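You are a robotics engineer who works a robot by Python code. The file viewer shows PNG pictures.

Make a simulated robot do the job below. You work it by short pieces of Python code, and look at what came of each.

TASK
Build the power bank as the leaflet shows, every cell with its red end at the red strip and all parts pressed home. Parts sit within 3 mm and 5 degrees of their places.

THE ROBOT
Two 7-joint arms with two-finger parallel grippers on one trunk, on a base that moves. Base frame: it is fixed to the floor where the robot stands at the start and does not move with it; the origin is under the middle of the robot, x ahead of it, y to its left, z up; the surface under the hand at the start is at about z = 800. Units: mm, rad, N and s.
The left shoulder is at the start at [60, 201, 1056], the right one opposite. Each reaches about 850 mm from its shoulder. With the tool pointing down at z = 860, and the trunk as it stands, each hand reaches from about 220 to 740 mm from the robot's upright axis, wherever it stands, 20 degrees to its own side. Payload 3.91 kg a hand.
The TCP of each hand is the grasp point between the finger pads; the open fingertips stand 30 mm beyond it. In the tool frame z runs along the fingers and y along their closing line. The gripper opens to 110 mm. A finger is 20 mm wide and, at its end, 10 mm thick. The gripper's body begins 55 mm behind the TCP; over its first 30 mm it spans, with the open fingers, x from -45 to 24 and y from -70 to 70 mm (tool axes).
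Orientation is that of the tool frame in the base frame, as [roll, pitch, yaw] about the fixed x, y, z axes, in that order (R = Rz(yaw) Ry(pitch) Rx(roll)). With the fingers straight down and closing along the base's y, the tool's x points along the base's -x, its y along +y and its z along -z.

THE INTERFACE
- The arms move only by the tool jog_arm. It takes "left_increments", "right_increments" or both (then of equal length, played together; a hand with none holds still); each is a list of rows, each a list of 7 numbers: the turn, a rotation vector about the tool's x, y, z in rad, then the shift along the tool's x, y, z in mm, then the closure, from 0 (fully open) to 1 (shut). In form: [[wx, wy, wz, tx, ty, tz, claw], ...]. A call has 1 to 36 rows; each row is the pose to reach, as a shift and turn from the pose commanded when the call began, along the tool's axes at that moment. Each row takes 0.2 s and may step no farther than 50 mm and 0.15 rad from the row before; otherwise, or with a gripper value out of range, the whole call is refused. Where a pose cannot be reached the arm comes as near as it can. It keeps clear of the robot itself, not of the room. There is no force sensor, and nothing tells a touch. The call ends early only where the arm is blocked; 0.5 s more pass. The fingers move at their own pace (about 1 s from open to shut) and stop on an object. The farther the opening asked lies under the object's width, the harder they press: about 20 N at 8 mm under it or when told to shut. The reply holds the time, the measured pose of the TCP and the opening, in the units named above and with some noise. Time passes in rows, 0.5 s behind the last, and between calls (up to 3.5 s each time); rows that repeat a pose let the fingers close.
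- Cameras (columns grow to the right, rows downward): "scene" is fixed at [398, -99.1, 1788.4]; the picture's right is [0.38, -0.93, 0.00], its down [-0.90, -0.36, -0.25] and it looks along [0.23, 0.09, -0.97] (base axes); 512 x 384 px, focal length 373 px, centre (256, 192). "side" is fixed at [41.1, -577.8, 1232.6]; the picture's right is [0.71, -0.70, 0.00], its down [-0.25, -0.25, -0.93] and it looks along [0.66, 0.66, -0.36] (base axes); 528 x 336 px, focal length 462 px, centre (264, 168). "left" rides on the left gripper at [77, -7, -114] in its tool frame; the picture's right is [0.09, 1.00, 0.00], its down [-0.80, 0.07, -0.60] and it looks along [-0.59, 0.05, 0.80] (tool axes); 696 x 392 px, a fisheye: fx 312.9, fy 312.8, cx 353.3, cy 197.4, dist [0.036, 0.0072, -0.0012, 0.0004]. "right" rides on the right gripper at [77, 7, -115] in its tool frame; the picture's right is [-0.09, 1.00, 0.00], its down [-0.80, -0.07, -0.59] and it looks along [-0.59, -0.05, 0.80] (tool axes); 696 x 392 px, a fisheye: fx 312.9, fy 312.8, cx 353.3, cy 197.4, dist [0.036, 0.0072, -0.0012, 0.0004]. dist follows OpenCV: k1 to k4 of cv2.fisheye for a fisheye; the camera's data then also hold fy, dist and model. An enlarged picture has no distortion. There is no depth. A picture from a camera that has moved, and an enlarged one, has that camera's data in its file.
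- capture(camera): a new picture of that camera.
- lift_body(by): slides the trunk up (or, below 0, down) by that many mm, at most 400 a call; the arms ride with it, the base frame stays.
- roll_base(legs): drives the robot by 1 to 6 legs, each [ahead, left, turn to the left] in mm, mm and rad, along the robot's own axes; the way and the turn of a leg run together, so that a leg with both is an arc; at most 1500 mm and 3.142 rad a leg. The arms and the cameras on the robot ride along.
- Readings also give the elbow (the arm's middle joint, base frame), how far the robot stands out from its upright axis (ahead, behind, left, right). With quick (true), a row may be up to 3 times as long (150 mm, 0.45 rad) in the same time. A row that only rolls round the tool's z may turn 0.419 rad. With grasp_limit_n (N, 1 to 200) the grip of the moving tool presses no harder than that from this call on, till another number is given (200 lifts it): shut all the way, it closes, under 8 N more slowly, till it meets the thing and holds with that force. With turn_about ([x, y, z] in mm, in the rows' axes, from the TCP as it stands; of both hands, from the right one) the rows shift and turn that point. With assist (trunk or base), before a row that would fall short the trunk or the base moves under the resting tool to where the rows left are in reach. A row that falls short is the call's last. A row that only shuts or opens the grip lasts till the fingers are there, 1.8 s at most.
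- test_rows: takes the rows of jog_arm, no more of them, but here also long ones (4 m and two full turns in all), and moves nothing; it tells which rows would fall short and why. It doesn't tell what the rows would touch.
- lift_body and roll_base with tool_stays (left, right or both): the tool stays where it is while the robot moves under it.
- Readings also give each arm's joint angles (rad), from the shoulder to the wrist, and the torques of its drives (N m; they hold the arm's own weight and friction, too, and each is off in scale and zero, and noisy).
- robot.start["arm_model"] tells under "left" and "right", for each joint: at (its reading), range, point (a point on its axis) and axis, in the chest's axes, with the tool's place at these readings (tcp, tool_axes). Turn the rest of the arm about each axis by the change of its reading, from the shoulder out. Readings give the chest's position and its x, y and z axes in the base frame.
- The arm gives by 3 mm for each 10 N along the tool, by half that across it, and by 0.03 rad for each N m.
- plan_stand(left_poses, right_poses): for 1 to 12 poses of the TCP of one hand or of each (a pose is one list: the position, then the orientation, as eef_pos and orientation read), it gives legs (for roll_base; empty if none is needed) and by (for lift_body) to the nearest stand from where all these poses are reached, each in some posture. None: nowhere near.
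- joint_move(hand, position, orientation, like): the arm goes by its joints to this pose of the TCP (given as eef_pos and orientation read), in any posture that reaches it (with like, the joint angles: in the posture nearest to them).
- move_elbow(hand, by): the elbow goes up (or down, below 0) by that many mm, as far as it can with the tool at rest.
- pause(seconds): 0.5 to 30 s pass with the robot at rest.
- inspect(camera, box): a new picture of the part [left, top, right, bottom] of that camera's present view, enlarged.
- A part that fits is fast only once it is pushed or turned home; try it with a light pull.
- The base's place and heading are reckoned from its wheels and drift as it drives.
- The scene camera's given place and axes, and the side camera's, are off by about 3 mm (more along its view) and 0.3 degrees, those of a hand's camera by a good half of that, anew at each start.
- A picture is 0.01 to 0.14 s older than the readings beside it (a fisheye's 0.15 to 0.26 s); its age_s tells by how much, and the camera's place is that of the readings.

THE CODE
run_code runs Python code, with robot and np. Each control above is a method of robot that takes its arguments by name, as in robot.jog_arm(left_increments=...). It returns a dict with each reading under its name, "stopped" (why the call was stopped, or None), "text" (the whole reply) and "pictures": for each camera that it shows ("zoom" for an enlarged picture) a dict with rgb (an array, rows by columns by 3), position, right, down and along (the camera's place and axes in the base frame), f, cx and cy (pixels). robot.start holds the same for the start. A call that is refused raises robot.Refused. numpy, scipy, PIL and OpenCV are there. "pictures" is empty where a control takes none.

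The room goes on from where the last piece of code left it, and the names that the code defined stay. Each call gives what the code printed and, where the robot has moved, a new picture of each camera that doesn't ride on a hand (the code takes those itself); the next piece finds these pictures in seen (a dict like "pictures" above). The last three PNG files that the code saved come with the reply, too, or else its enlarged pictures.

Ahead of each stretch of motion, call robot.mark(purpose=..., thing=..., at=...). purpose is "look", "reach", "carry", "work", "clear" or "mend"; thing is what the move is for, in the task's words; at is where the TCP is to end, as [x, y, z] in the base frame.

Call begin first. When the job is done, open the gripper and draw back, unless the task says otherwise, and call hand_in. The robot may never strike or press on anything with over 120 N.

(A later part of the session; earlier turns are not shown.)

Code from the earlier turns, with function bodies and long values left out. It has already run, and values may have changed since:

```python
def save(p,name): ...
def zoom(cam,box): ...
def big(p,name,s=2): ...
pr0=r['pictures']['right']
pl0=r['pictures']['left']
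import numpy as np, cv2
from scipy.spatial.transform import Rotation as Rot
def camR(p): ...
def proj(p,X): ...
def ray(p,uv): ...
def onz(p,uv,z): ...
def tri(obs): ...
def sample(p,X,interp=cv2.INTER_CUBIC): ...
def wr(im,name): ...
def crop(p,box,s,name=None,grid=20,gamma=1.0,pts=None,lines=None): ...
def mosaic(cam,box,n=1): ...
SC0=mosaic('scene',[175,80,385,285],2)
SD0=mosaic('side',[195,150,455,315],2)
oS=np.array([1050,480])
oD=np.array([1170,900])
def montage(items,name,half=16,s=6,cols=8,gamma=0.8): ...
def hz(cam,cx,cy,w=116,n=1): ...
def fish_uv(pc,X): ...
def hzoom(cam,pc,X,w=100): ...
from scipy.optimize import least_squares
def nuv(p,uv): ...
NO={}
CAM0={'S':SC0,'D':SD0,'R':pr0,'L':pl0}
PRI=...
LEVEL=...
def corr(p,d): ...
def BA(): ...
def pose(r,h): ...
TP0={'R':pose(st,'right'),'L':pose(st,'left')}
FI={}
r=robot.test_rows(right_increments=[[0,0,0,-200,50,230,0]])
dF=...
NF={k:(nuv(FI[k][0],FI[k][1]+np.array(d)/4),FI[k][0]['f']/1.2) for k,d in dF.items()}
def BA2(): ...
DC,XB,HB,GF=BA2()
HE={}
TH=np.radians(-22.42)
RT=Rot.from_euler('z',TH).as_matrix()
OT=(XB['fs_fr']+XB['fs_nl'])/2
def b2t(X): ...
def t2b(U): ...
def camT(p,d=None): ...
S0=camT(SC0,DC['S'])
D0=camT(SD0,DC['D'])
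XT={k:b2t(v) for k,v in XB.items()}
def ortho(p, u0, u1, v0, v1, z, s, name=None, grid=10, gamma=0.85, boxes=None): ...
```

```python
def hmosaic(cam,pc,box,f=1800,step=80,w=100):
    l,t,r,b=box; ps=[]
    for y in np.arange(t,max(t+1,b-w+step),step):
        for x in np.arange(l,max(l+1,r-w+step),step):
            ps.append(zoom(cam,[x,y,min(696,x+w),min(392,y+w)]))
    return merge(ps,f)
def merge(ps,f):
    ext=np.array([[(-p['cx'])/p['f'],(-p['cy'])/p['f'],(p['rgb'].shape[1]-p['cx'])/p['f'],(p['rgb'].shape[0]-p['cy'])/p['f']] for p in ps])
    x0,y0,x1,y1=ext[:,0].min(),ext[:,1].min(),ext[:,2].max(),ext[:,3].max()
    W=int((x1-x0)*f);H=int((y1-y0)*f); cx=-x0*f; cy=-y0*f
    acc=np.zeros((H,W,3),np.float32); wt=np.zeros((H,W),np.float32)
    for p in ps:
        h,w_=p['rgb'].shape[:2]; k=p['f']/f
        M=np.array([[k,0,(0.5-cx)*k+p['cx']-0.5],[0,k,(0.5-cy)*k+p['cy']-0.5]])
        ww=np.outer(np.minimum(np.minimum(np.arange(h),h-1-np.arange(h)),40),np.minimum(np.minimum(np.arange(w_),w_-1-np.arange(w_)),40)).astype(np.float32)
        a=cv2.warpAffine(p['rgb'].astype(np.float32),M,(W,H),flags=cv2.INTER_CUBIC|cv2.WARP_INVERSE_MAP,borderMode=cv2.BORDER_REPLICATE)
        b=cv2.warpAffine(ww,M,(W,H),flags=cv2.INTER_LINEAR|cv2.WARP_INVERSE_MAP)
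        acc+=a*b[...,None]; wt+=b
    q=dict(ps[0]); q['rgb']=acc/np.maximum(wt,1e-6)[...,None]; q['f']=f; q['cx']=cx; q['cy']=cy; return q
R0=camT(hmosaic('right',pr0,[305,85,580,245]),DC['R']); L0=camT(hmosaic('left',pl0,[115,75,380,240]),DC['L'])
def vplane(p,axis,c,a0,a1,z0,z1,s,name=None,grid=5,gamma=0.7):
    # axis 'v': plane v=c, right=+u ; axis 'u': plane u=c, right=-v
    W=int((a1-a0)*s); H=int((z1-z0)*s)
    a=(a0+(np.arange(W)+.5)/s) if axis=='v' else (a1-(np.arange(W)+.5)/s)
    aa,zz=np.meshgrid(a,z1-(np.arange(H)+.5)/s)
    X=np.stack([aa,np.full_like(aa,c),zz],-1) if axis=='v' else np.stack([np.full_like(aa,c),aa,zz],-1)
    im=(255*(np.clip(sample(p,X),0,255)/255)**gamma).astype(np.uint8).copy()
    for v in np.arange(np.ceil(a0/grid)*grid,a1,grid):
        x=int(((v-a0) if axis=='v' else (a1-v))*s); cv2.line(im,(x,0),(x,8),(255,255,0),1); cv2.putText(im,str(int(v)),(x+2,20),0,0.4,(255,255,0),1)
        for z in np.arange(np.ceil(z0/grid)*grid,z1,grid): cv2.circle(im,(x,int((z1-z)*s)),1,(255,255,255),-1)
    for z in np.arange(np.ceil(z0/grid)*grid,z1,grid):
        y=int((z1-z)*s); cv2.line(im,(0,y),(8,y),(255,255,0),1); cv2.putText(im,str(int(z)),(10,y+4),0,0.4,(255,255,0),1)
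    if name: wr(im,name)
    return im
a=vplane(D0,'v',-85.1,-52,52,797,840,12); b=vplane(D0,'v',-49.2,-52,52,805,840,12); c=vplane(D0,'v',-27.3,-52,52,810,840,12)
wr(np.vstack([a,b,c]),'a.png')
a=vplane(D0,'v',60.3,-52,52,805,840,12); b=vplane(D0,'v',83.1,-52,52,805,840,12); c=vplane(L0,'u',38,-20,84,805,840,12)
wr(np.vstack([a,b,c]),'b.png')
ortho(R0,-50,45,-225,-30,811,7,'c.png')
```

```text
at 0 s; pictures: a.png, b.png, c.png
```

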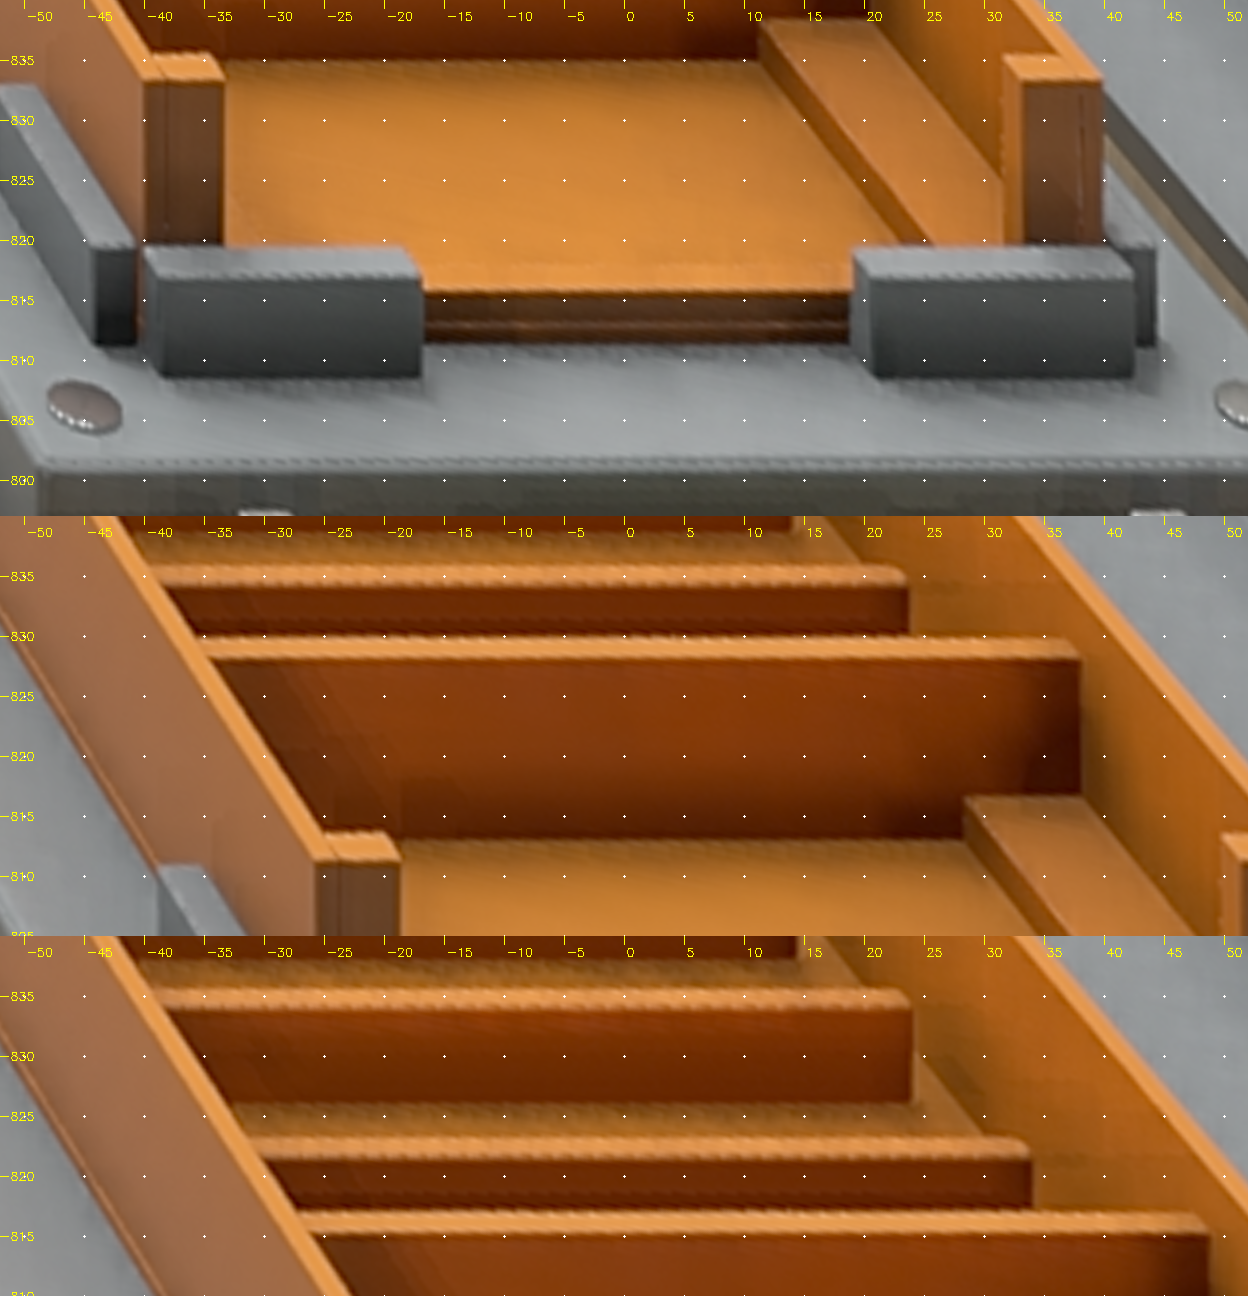

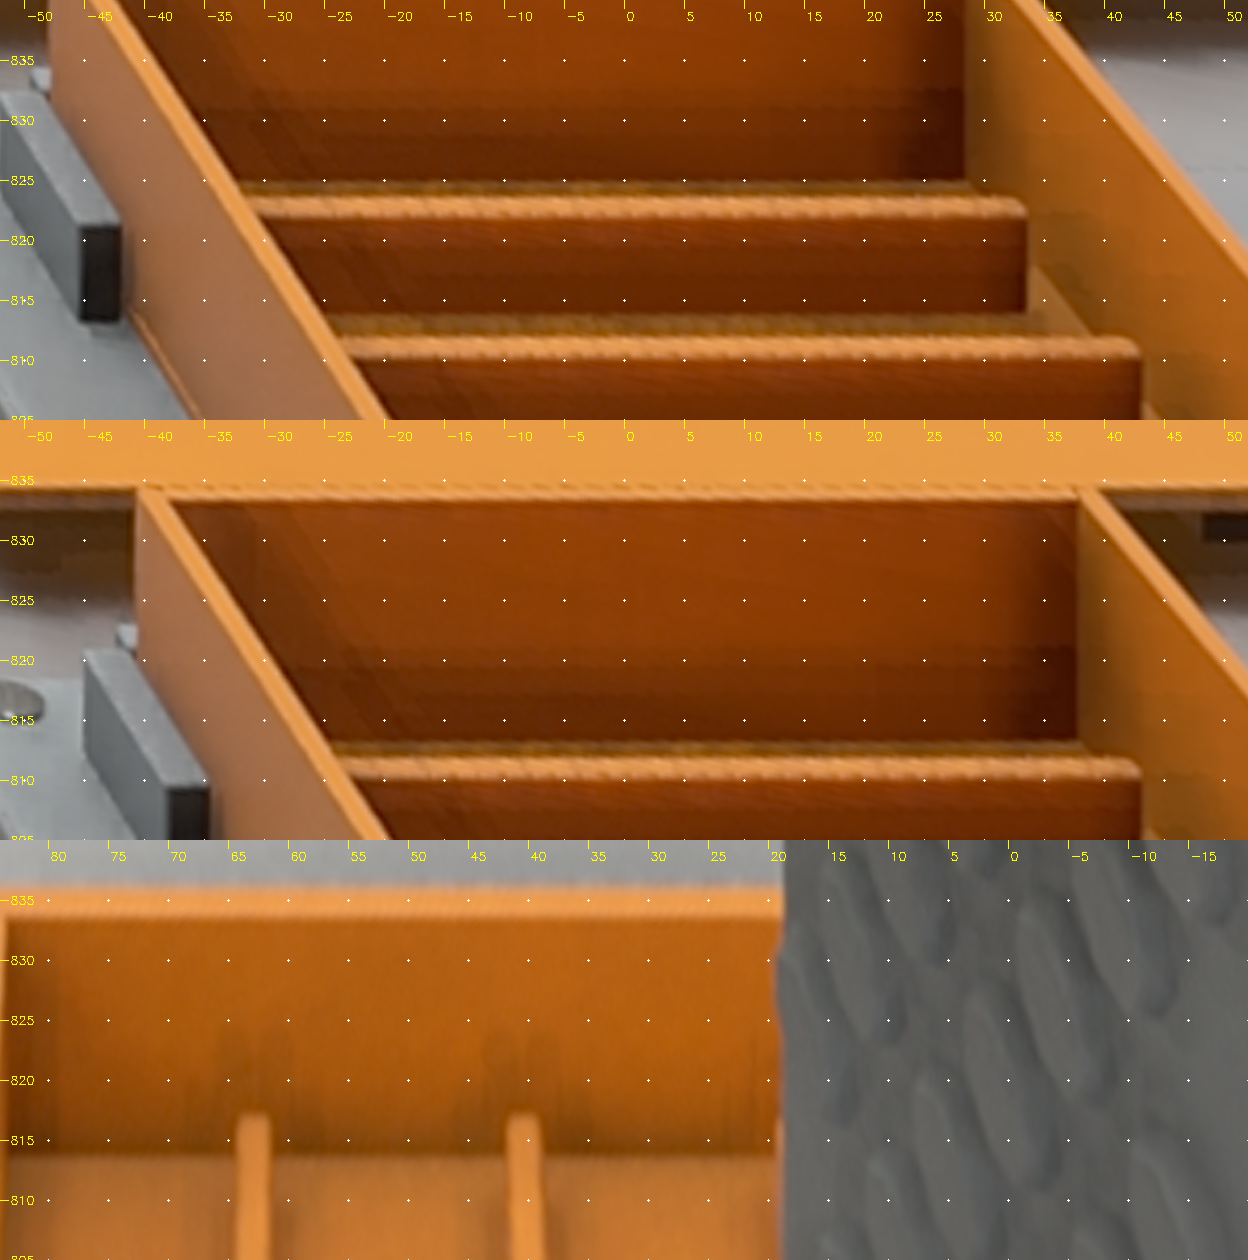

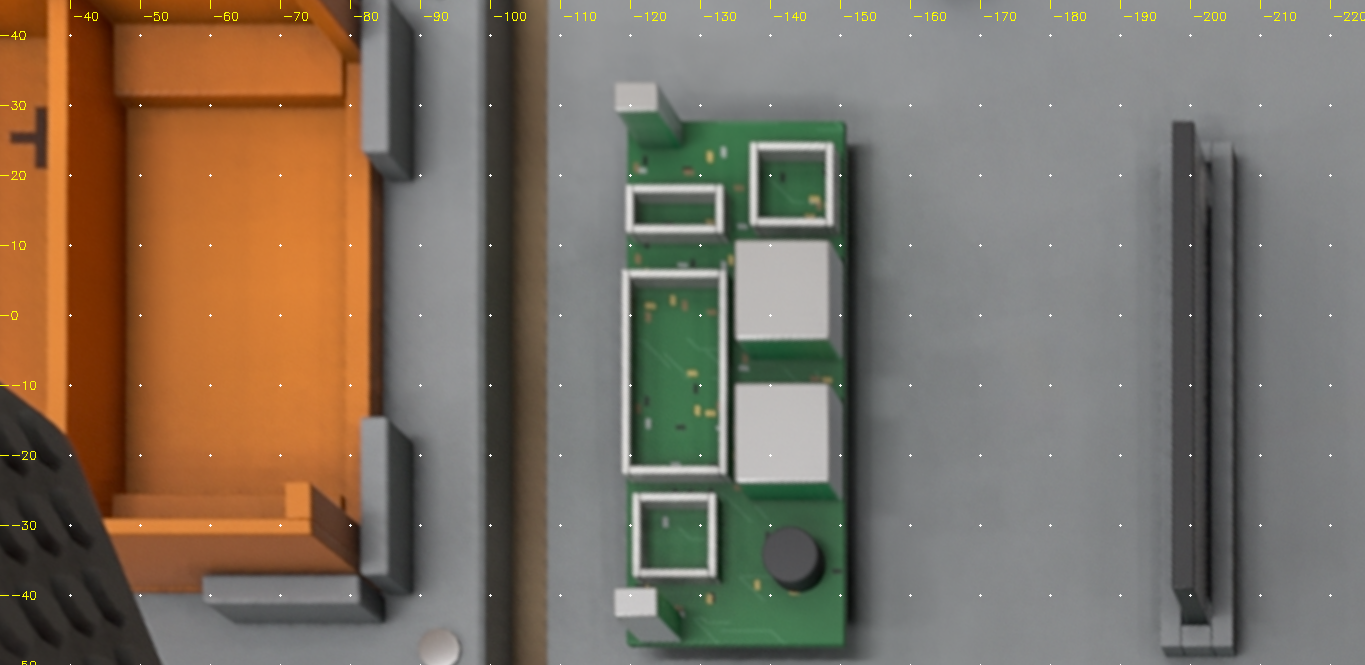

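```python
a=vplane(D0,'v',-64.5,75,140,797,825,16,grid=5); b=vplane(D0,'v',-150.3,-52,35,800,825,12); c=vplane(D0,'v',-202.5,-52,35,797,828,12)
wr(np.vstack([a,b[:,:1040],c[:,:1040]]),'a.png')
a=ortho(S0,80,135,-72,72,818,9,grid=5); 
b=vplane(L0,'u',89,-10,134,798,825,9); c=vplane(D0,'u',123.8,-72,72,798,825,9)
wr(np.vstack([a,b,c]),'b.png')
a=ortho(S0,-52,32,-155,-115,810.5,11,grid=5); b=ortho(S0,-52,32,-215,-188,820,11,grid=5); c=ortho(R0,-52,32,-155,-115,810.5,11,grid=5)
wr(np.hstack([a,c,b]),'c.png')
```

```text
at 0 s; pictures: a.png, b.png, c.png
```

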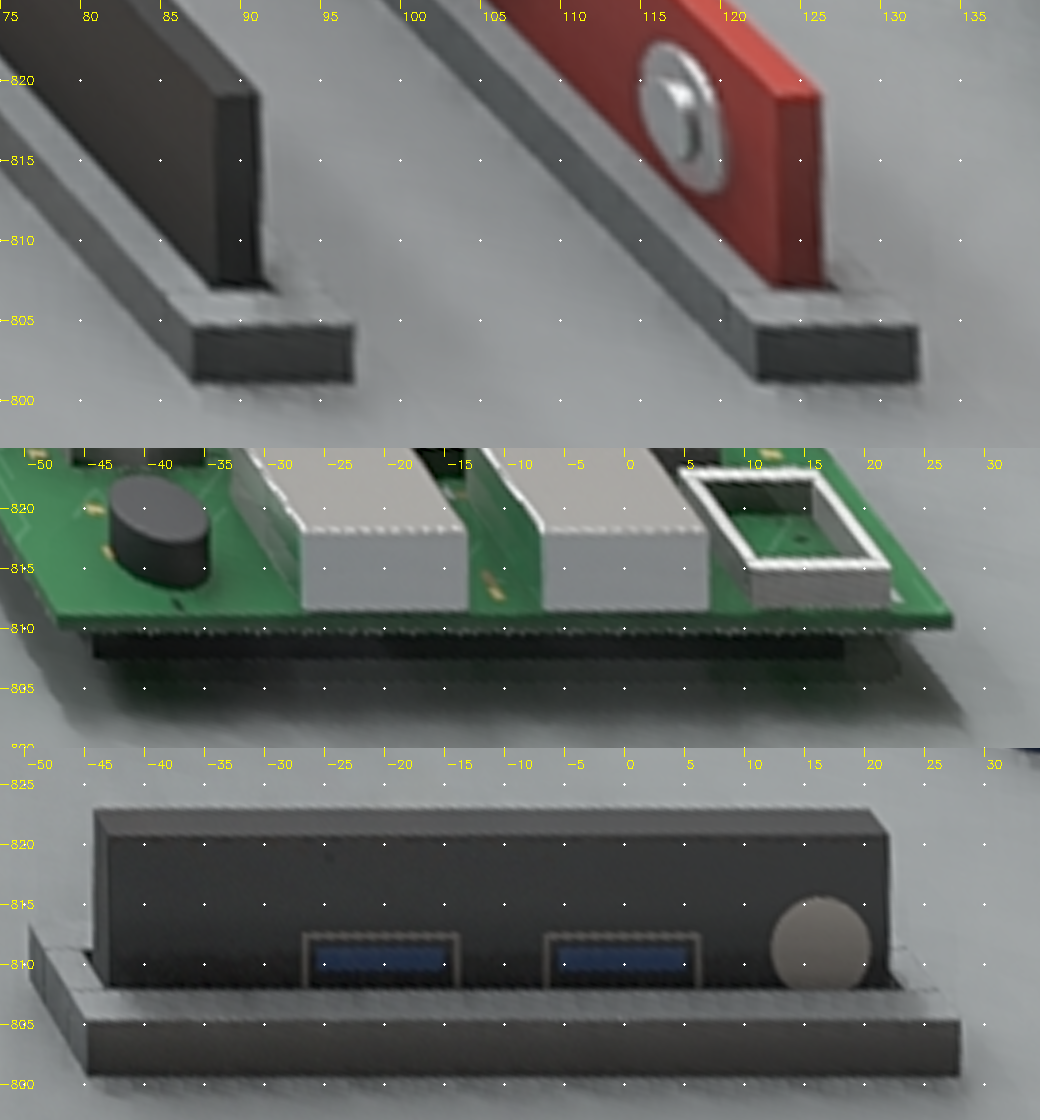

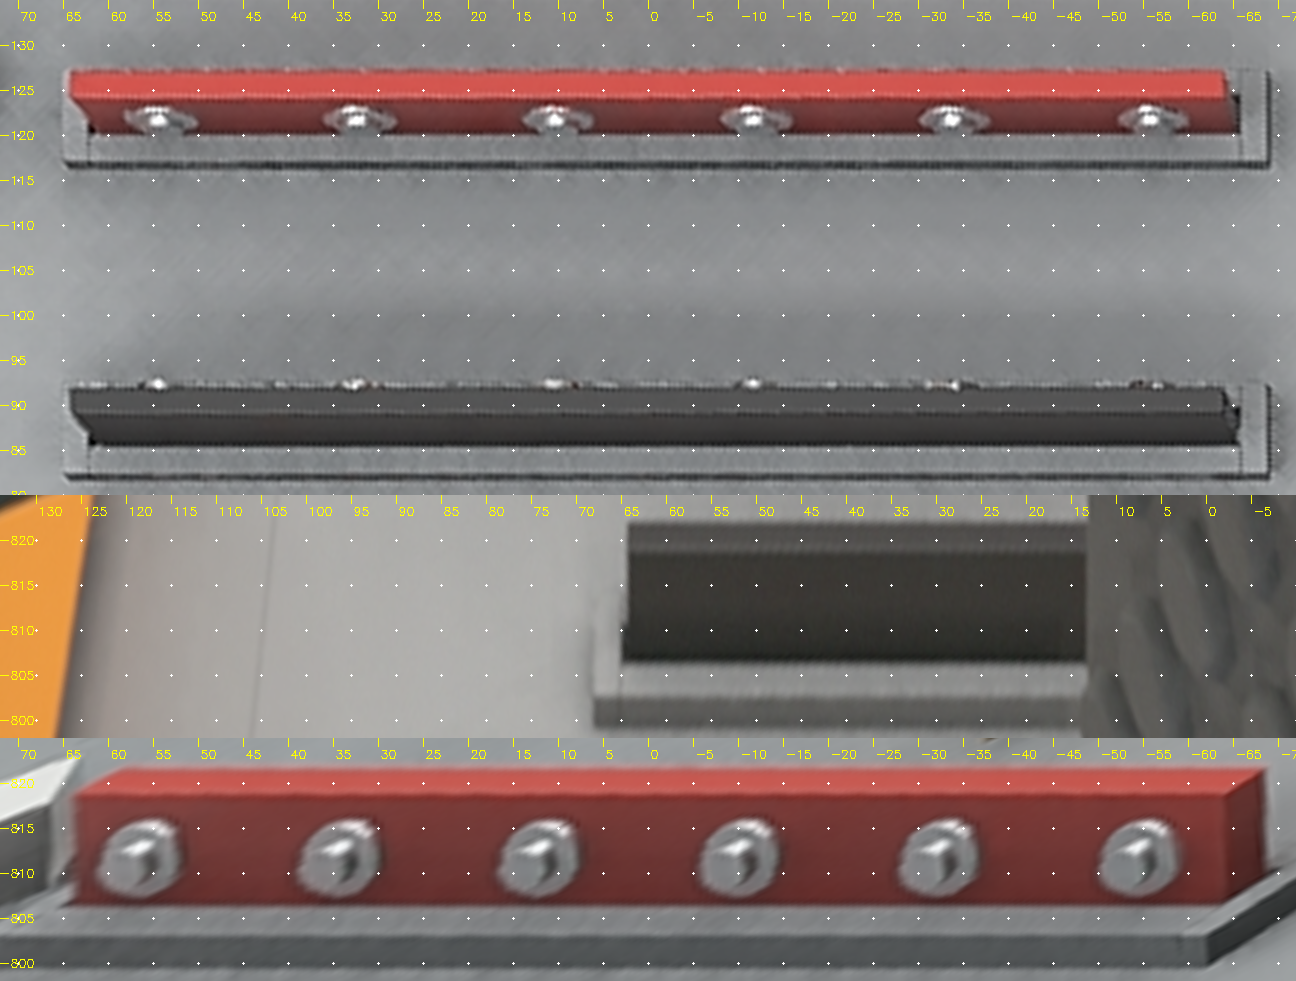

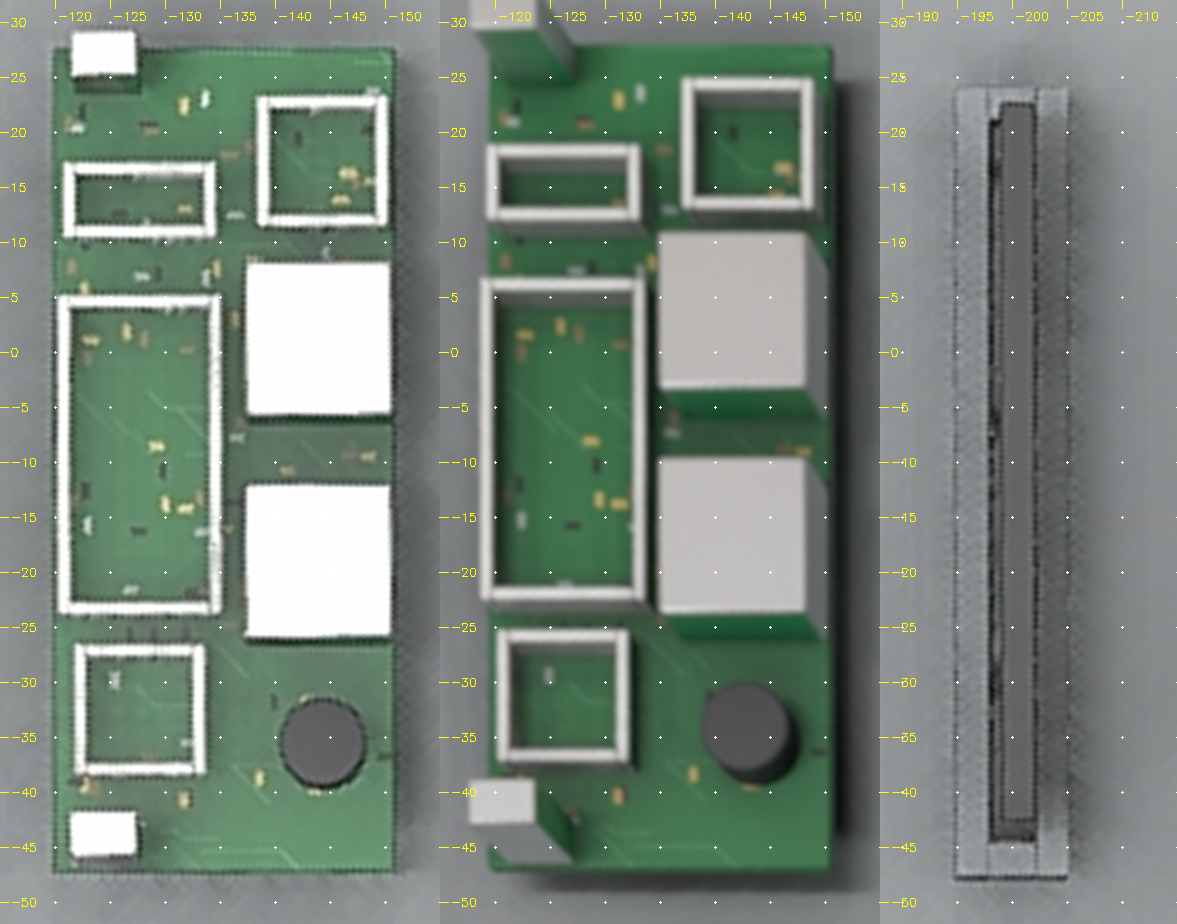

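```python
src2='''
from scipy.optimize import least_squares
from scipy.ndimage import map_coordinates, gaussian_filter1d
def Rz(a): return Rot.from_euler('z',a,degrees=True).as_matrix()
def boxpts(c,size,yaw=0,R=None):
    # c = centre of the TOP face; size=(du,dv,h)
    R=Rz(yaw) if R is None else R; a,b,h=size[0]/2,size[1]/2,size[2]
    return np.asarray(c,float)+np.array([[-a,-b,0],[a,-b,0],[a,b,0],[-a,b,0],[-a,-b,-h],[a,-b,-h],[a,b,-h],[-a,b,-h]])@R.T
FACES=[(0,1,2,3),(4,7,6,5),(0,4,5,1),(1,5,6,2),(2,6,7,3),(3,7,4,0)]
def visedges(V,cam):
    E=set()
    for f in FACES:
        n=np.cross(V[f[1]]-V[f[0]],V[f[2]]-V[f[1]])
        if n@(np.asarray(cam)-V[f[0]])>0:
            for i in range(4): E.add(tuple(sorted((f[i],f[(i+1)%4]))))
    return sorted(E)
def wire(p,boxes,col=(0,255,0)):
    L=[]
    for V in boxes:
        uv=proj(p,V)
        for i,j in visedges(V,p['position']): L.append((uv[i],uv[j],col))
    return L
def show(p,X,rad,name=None,boxes=(),size=480,gamma=0.7,lines=(),pts=None):
    uv=proj(p,X); d=(np.asarray(X,float)-p['position'])@camR(p)[2]
    rad=np.broadcast_to(np.asarray(rad,float),(2,)); h=rad*p['f']/d; s=size/(2*h[0])
    L=wire(p,boxes)+[(proj(p,l[0]),proj(p,l[1]),l[2] if len(l)>2 else (255,0,255)) for l in lines]
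    im=crop(p,[uv[0]-h[0],uv[1]-h[1],uv[0]+h[0]+1e-6,uv[1]+h[1]+1e-6],s,grid=0,gamma=gamma,lines=L,pts=None if pts is None else proj(p,np.array(pts)))
    if name: wr(im,name)
    return im
def findedge(p,A,B,r,t0=0.15,t1=0.85,sig=0.7):
    """average colour profile across the image of segment AB; gives the edge's offset (px) along the normal"""
    a,b=proj(p,A),proj(p,B); d=b-a; Ln=np.linalg.norm(d); n=np.array([-d[1],d[0]])/Ln
    ts=np.linspace(t0,t1,int(max(5,min(60,Ln*(t1-t0))))); os_=np.arange(-r-3,r+3.01,0.25)
    Q=a+ts[:,None,None]*d+os_[None,:,None]*n
    H,W=p['rgb'].shape[:2]
    if Q[...,0].min()<2 or Q[...,1].min()<2 or Q[...,0].max()>W-2 or Q[...,1].max()>H-2: return None
    I=cv2.remap(np.asarray(p['rgb'],np.float32),(Q[...,0]-.5).astype(np.float32),(Q[...,1]-.5).astype(np.float32),cv2.INTER_CUBIC).mean(0)
    g=np.linalg.norm(gaussian_filter1d(I,sig*4,axis=0,order=1,mode='nearest'),axis=1)*4
    ok=[i for i in range(1,len(g)-1) if abs(os_[i])<=r and g[i]>=g[i-1] and g[i]>g[i+1]]
    if not ok: return None
    i=max(ok,key=lambda i:g[i]*(1-0.5*(os_[i]/r)**2))
    o=os_[i]+0.25*0.5*(g[i-1]-g[i+1])/(g[i-1]-2*g[i]+g[i+1])
    tm=(t0+t1)/2
    return a+tm*d+o*n,n,g[i],o
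def fitmodel(segf,x0,sig,cams,r_mm=(0.8,0.5),piece=8.0,gmin=2.0,verbose=True):
    """segf(x,cam)->list of (A,B); fits x to the edges in the pictures"""
    x=np.array(x0,float); x0=x.copy(); sig=np.array(sig,float); free=sig>0
    for rr in r_mm:
        M=[]
        for ci,p in enumerate(cams):
            for si,(A,B) in enumerate(segf(x,p,x0)):
                A=np.asarray(A,float);B=np.asarray(B,float); k=p['f']/((A-p['position'])@camR(p)[2])
                n=max(1,int(np.linalg.norm(B-A)/piece))
                if np.linalg.norm(proj(p,A)-proj(p,B))<3: continue
                for j in range(n):
                    e=findedge(p,A,B,max(1.0,rr*k),0.12+0.76*j/n,0.12+0.76*(j+1)/n)
                    if e is not None and e[2]>gmin: M.append((ci,si,e[0],k))
        def f(y):
            z=x0.copy(); z[free]+=y*sig[free]; S=[[(proj(p,A),proj(p,B)) for A,B in segf(z,p,x0)] for p in cams]; r=[]
            for ci,si,q,k in M:
                a,b=S[ci][si]; d=b-a; r.append((d[0]*(q[1]-a[1])-d[1]*(q[0]-a[0]))/np.linalg.norm(d)/k/0.12)
            return np.concatenate([r,y])
        s=least_squares(f,((x-x0)[free]/sig[free]),loss='cauchy',f_scale=1.5); x=x0.copy(); x[free]+=s.x*sig[free]
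    res=s.fun[:len(M)]*0.12
    if verbose: print('n',len(M),'med res mm %.3f'%np.median(np.abs(res)),'>0.3:',int((np.abs(res)>0.3).sum()),end='  ')
    return x
def boxseg(toponly=False):
    def f(x,p,x0):
        V=boxpts(x[:3],x[4:7],x[3]); E=visedges(boxpts(x0[:3],x0[4:7],x0[3]),p['position'])
        return [(V[i],V[j]) for i,j in E if (not toponly) or j<4]
    return f
'''
open('geo.py','a').write(src2); exec(src2)
ims=[]
for X,z in (((127,83),812.7),((152,-1.5),814.5),((109,-110),817.7)):
    ims.append(np.vstack([ortho(p,X[0]-18,X[0]+18,X[1]-18,X[1]+18,z,12,grid=5) for p in (S0,D0)]))
wr(np.hstack(ims),'a.png')
ims=[]
for X,z in (((55,-166),820.7),((125.4,-167.4),813.9),((200,-195),812.7)):
    ims.append(np.vstack([ortho(p,X[0]-18,X[0]+18,X[1]-18,X[1]+18,z,12,grid=5) for p in (S0,D0)]))
wr(np.hstack(ims),'b.png')
```

```text
at 0 s; pictures: a.png, b.png
```

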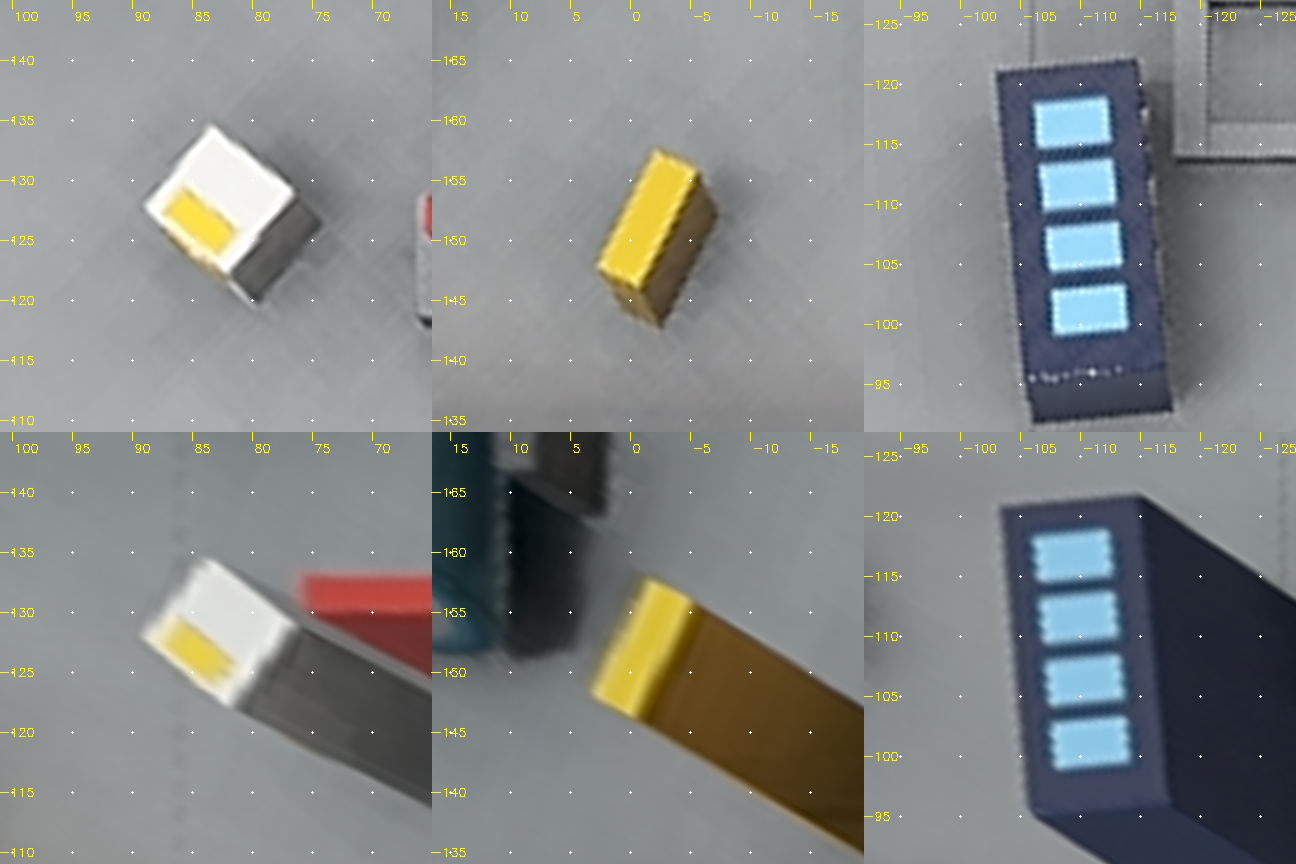

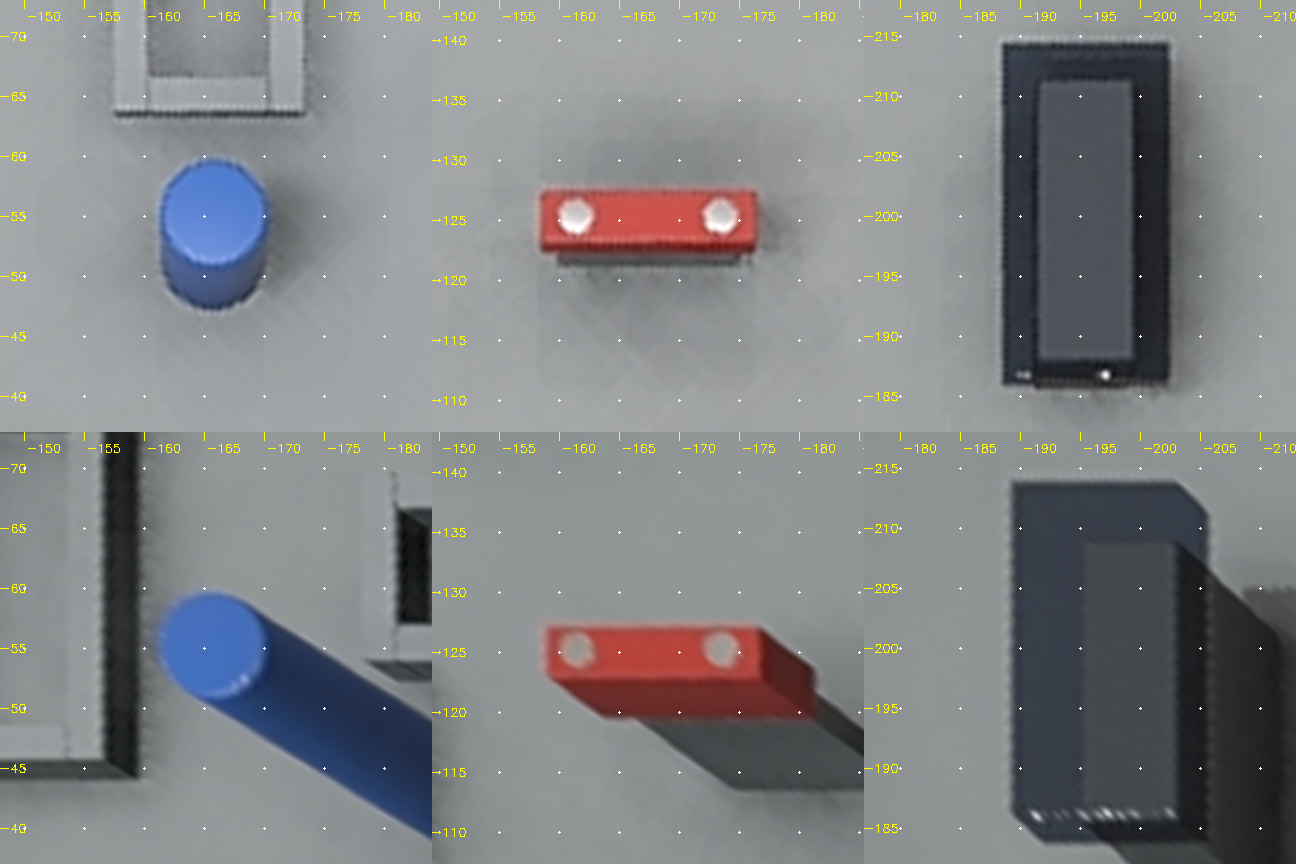

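```python
G0={ # top centre u,v,z, yaw, du,dv,h
'lamp':([128.2,82.7,812.7,49.5,9,9,10],[S0,D0]),
'fuse':([151.7,-1.5,814.7,-26,11,4,12],[S0,D0]),
'disp':([108.7,-110.3,817.7,5,26,12,15],[S0,D0,R0]),
'rlink':([125.35,-167.4,813.8,0,4.6,18,3],[S0,D0,R0,L0]),
'blink':([125.35,-207.55,813.8,0,4.6,18,3],[S0,D0,R0,L0]),
'win':([200.4,-195.5,812.3,0,28,14,1.6],[S0,D0]),
'pad':([200.5,-85.2,811.3,0,74.2,120.2,0.8],[S0,D0]),
'lid':([40.2,165.45,813.6,0,170.3,80.2,1.8],[S0,D0]),
'plate':([-10,-200.5,820.4,0,65.2,3.2,12],[S0,D0,R0]),
'rstrip':([125.3,0,818.7,0,3,128.2,12],[S0,D0]),
'bstrip':([90.3,0,818.7,0,3,128.2,12],[S0,D0]),
'board':([-9.9,-135.3,811.2,0,74.6,31,1.2],[S0,D0,R0]),
'usb1':([0,-143.6,818.1,0,14,13,7],[S0,D0,R0]),
'usb2':([-20,-143.6,818.1,0,14,13,7],[S0,D0,R0]),
'post1':([25.6,-124.4,822.8,0,3.6,5.6,11.6],[S0,D0,R0]),
'post2':([-45.4,-124.4,822.8,0,3.6,5.6,11.6],[S0,D0,R0]),
's_lamp':([16.9,-144.1,814.7,0,11.6,11.6,3.5],[S0,D0,R0]),
's_fuse':([13.3,-127.6,814.7,0,6.6,13.6,3.5],[S0,D0,R0]),
's_disp':([-9.9,-127.6,814.7,0,28.6,14.6,3.5],[S0,D0,R0]),
's_btn':([-33,-127.6,814.7,0,11.6,11.6,3.5],[S0,D0,R0]),
}
FIT={}
for k,(x0,cams) in G0.items():
    top=k in('plate','rstrip','bstrip') or k.startswith('s_')
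    x=fitmodel(boxseg(top),x0,[1,1,1,3,1,1,0 if top else 1],cams,r_mm=(0.6,0.45)); FIT[k]=x; print(k,x.round(2))
ims=[]
for k in ('lamp','fuse','disp','rlink','win'):
    x=FIT[k]; V=boxpts(x[:3],x[4:],x[3]); ims.append(np.vstack([show(p,V.mean(0),18,boxes=[V],size=300)[:300,:300] for p in (S0,D0)]))
wr(np.hstack(ims),'a.png')
B=[boxpts(FIT[k][:3],FIT[k][4:],FIT[k][3]) for k in FIT if k in('board','usb1','usb2','post1','post2','plate') or k.startswith('s_')]
show(D0,[-10,-150,812],(60,40),'b.png',B,1400)
show(R0,[-10,-135,812],(35,45),'c.png',B,900)
```

```text
n 18 med res mm 0.085 >0.3: 0  lamp [128.39  82.63 812.79  51.4    8.93   8.95   9.81]
n 18 med res mm 0.041 >0.3: 0  fuse [151.73  -1.51 814.75 -27.93  10.8    3.93  11.72]
n 45 med res mm 0.089 >0.3: 1  disp [ 108.64 -110.17  817.55    5.15   25.91   11.98   14.31]
n 42 med res mm 0.060 >0.3: 1  rlink [ 1.2553e+02 -1.6738e+02  8.1352e+02 -7.0000e-02  4.3300e+00  1.7810e+01
  3.3700e+00]
n 42 med res mm 0.064 >0.3: 1  blink [ 1.2550e+02 -2.0751e+02  8.1357e+02  3.0000e-02  4.2800e+00  1.7810e+01
  3.4200e+00]
n 25 med res mm 0.046 >0.3: 0  win [ 2.0051e+02 -1.9554e+02  8.1220e+02  1.1000e-01  2.8050e+01  1.3910e+01
  1.9300e+00]
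n 144 med res mm 0.028 >0.3: 0  pad [ 2.0059e+02 -8.5080e+01  8.1120e+02  5.0000e-02  7.4550e+01  1.2030e+02
  0.0000e+00]
n 169 med res mm 0.051 >0.3: 8  lid [4.0110e+01 1.6538e+02 8.1379e+02 5.0000e-02 1.7037e+02 8.0230e+01
 1.9900e+00]
n 54 med res mm 0.038 >0.3: 8  plate [-9.8400e+00 -2.0035e+02  8.2018e+02  3.0000e-02  6.5070e+01  2.9800e+00
  1.2000e+01]
n 64 med res mm 0.032 >0.3: 0  rstrip [1.2546e+02 1.6000e-01 8.1858e+02 4.0000e-02 3.0200e+00 1.2799e+02
 1.2000e+01]
n 68 med res mm 0.021 >0.3: 1  bstrip [ 9.0400e+01 -2.0000e-01  8.1857e+02  8.0000e-02  2.9100e+00  1.2868e+02
  1.2000e+01]
n 107 med res mm 0.085 >0.3: 10  board [-9.9100e+00 -1.3512e+02  8.1143e+02  1.2000e-01  7.4700e+01  3.0710e+01
  1.7900e+00]
n 24 med res mm 0.041 >0.3: 0  usb1 [ 6.0000e-02 -1.4400e+02  8.1821e+02 -7.0000e-01  1.3820e+01  1.3040e+01
  6.6000e+00]
n 24 med res mm 0.043 >0.3: 1  usb2 [ -19.98 -143.95  818.18   -1.16   13.82   13.15    6.59]
n 25 med res mm 0.074 >0.3: 4  post1 [ 2.5120e+01 -1.2481e+02  8.2298e+02  7.9000e-01  4.0900e+00  5.6500e+00
  1.1220e+01]
n 24 med res mm 0.066 >0.3: 1  post2 [ -45.12 -124.79  822.15    1.16    3.81    5.72   10.4 ]
n 12 med res mm 0.055 >0.3: 0  s_lamp [ 1.6600e+01 -1.4434e+02  8.1495e+02 -7.0000e-02  1.1750e+01  1.1800e+01
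  3.5000e+00]
n 12 med res mm 0.058 >0.3: 0  s_fuse [ 1.3090e+01 -1.2777e+02  8.1493e+02 -3.0000e-02  6.7400e+00  1.3780e+01
  3.5000e+00]
n 23 med res mm 0.074 >0.3: 0  s_disp [-9.9800e+00 -1.2778e+02  8.1498e+02 -4.0000e-02  2.8790e+01  1.4780e+01
  3.5000e+00]
n 12 med res mm 0.072 >0.3: 0  s_btn [-3.3030e+01 -1.2776e+02  8.1493e+02 -7.0000e-02  1.1720e+01  1.1790e+01
  3.5000e+00]
at 0 s; pictures: a.png, b.png, c.png
```

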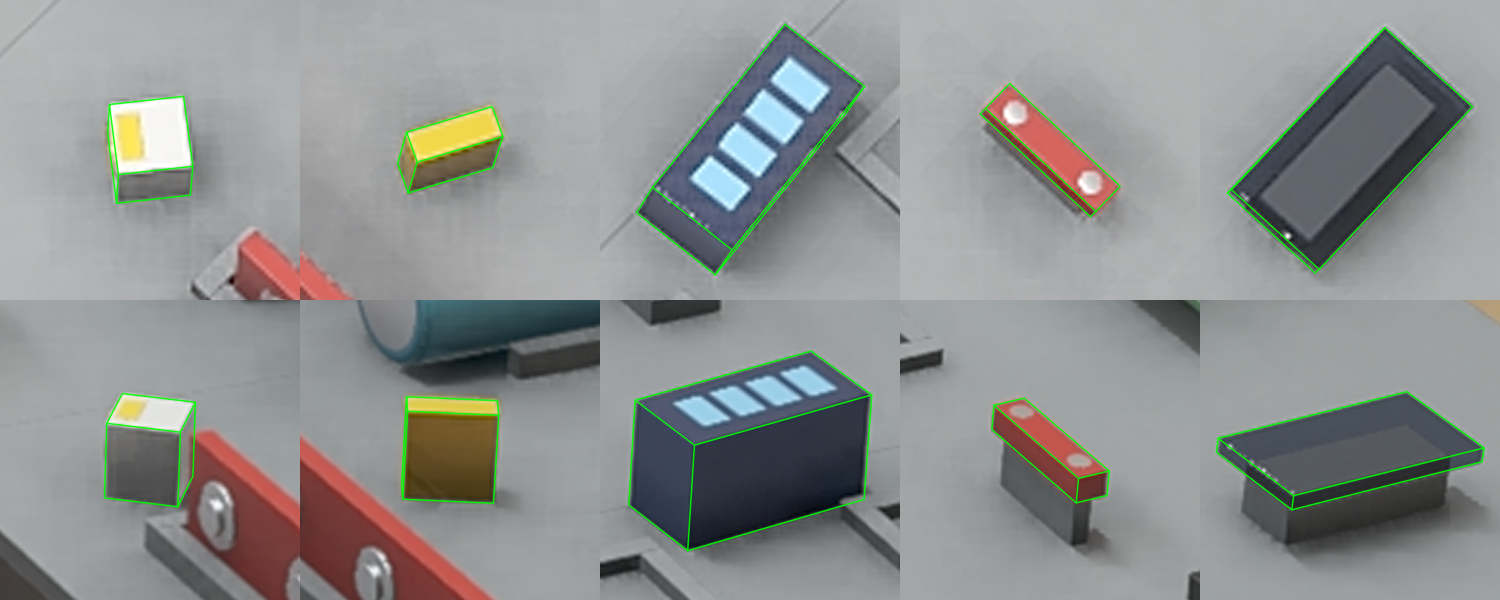

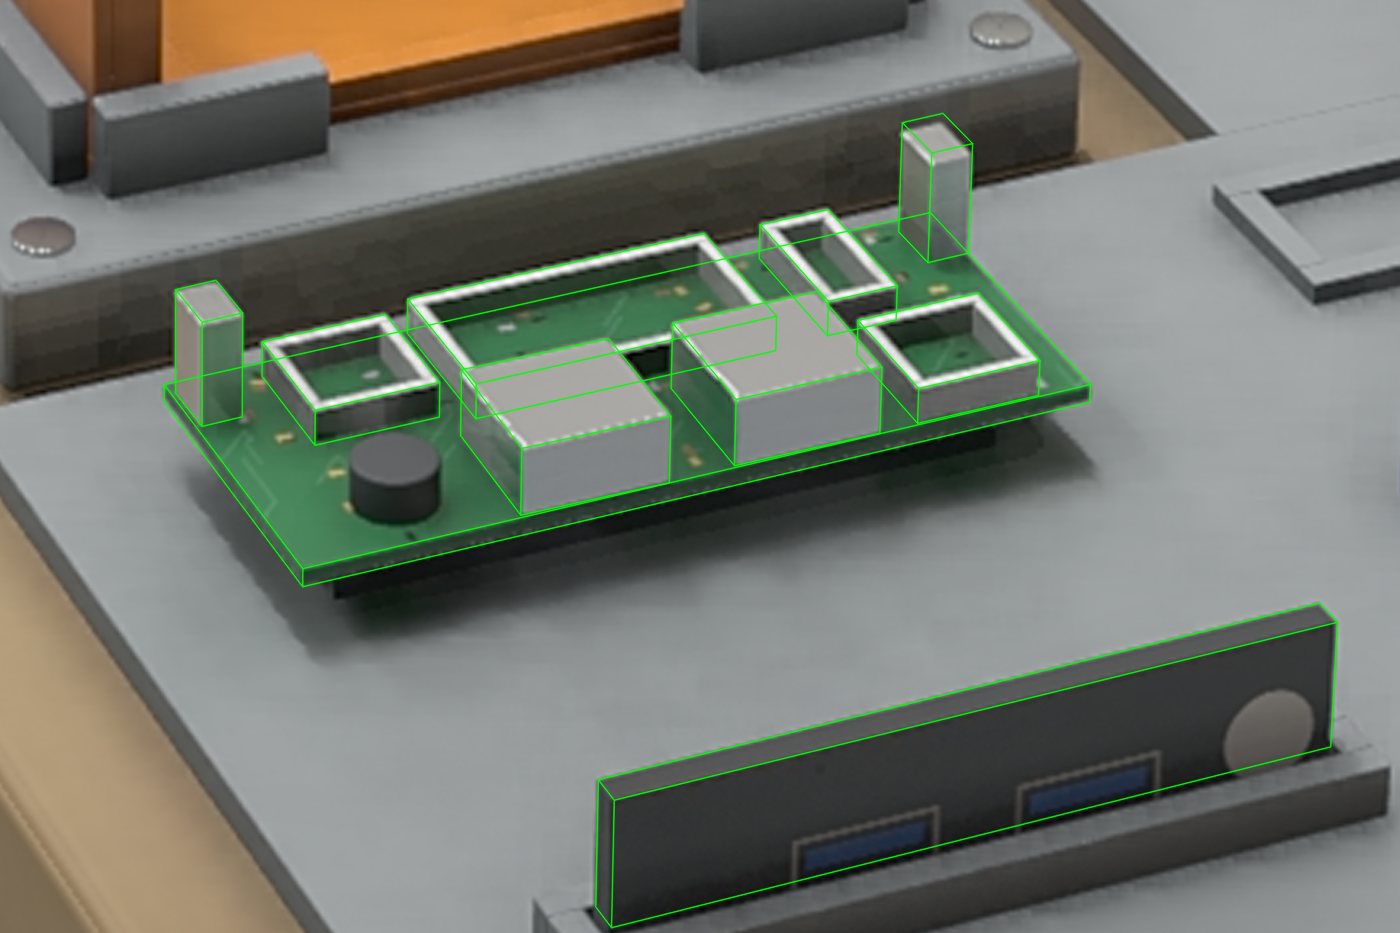

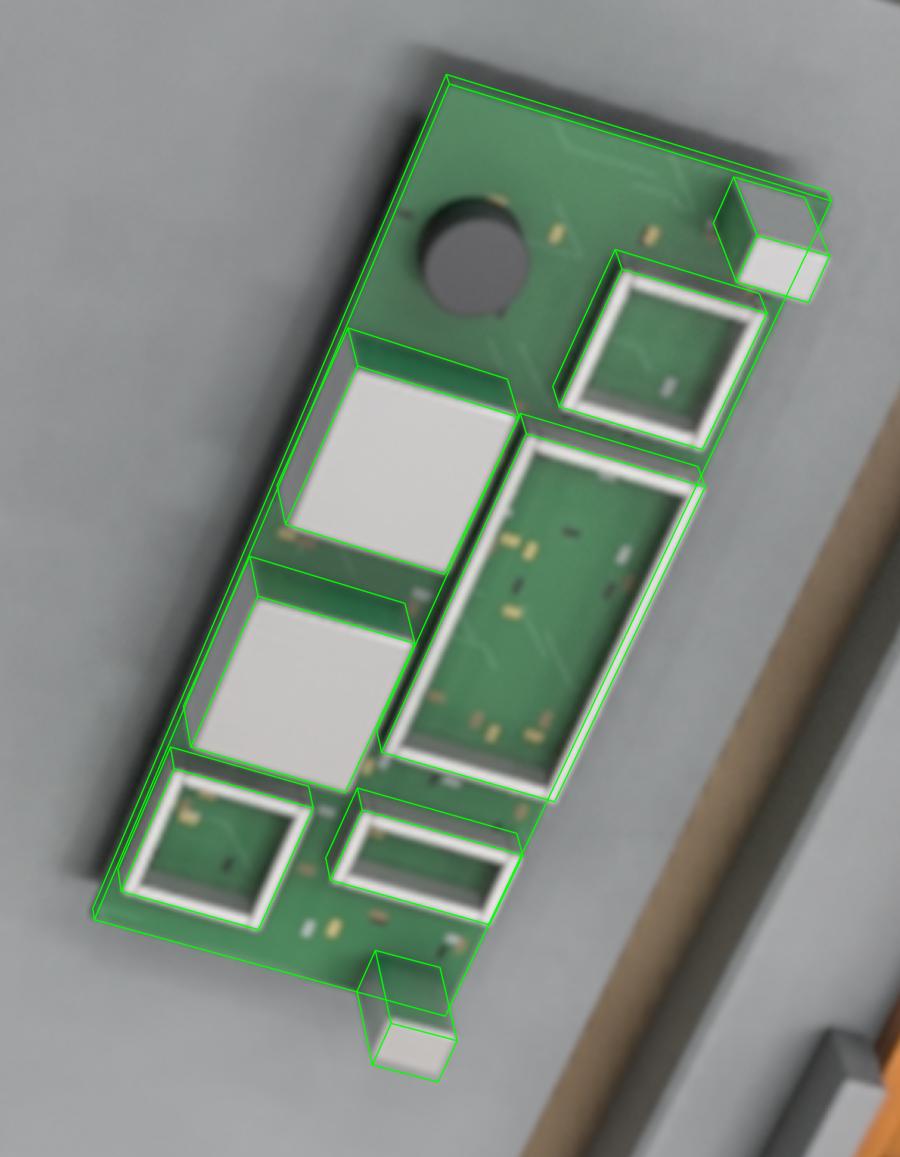

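```python
np.set_printoptions(suppress=True,precision=2,linewidth=160)
SL=camT(mosaic('scene',[245,0,440,170],3),DC['S']); DL=camT(mosaic('side',[318,55,512,240],3),DC['D'])
# leaflet plane from three shared points
pts=[((837,270),(1077,282)),((1069,478),(1337,456)),((1155,382),(1447,271)),((910,164),(1171,118))]
LP=np.array([tri([(S0,oS+a),(D0,oD+b)])[0] for a,b in pts]); print(LP)
e1=np.array([0,-1.,0]); e2=(LP[2]-LP[1]+LP[3]-LP[0]); e2[1]=0; e2/=np.linalg.norm(e2); print(e2)
def leaf(p,x0,x1,y0,y1,s):
    xx,yy=np.meshgrid(x0+(np.arange(int((x1-x0)*s))+.5)/s,y1-(np.arange(int((y1-y0)*s))+.5)/s)
    return sample(p,LP[0]+xx[...,None]*e1+yy[...,None]*e2)
wr(leaf(SL,-180,170,-20,240,4.2),'a.png'); wr(leaf(DL,-180,170,-20,240,4.2),'b.png')
```

```text
[[ 273.87   26.86  813.68]
 [ 272.59 -118.61  813.95]
 [ 306.73 -118.82  873.22]
 [ 308.64   26.95  873.05]]
[0.5  0.   0.86]
at 0 s; pictures: a.png, b.png
```

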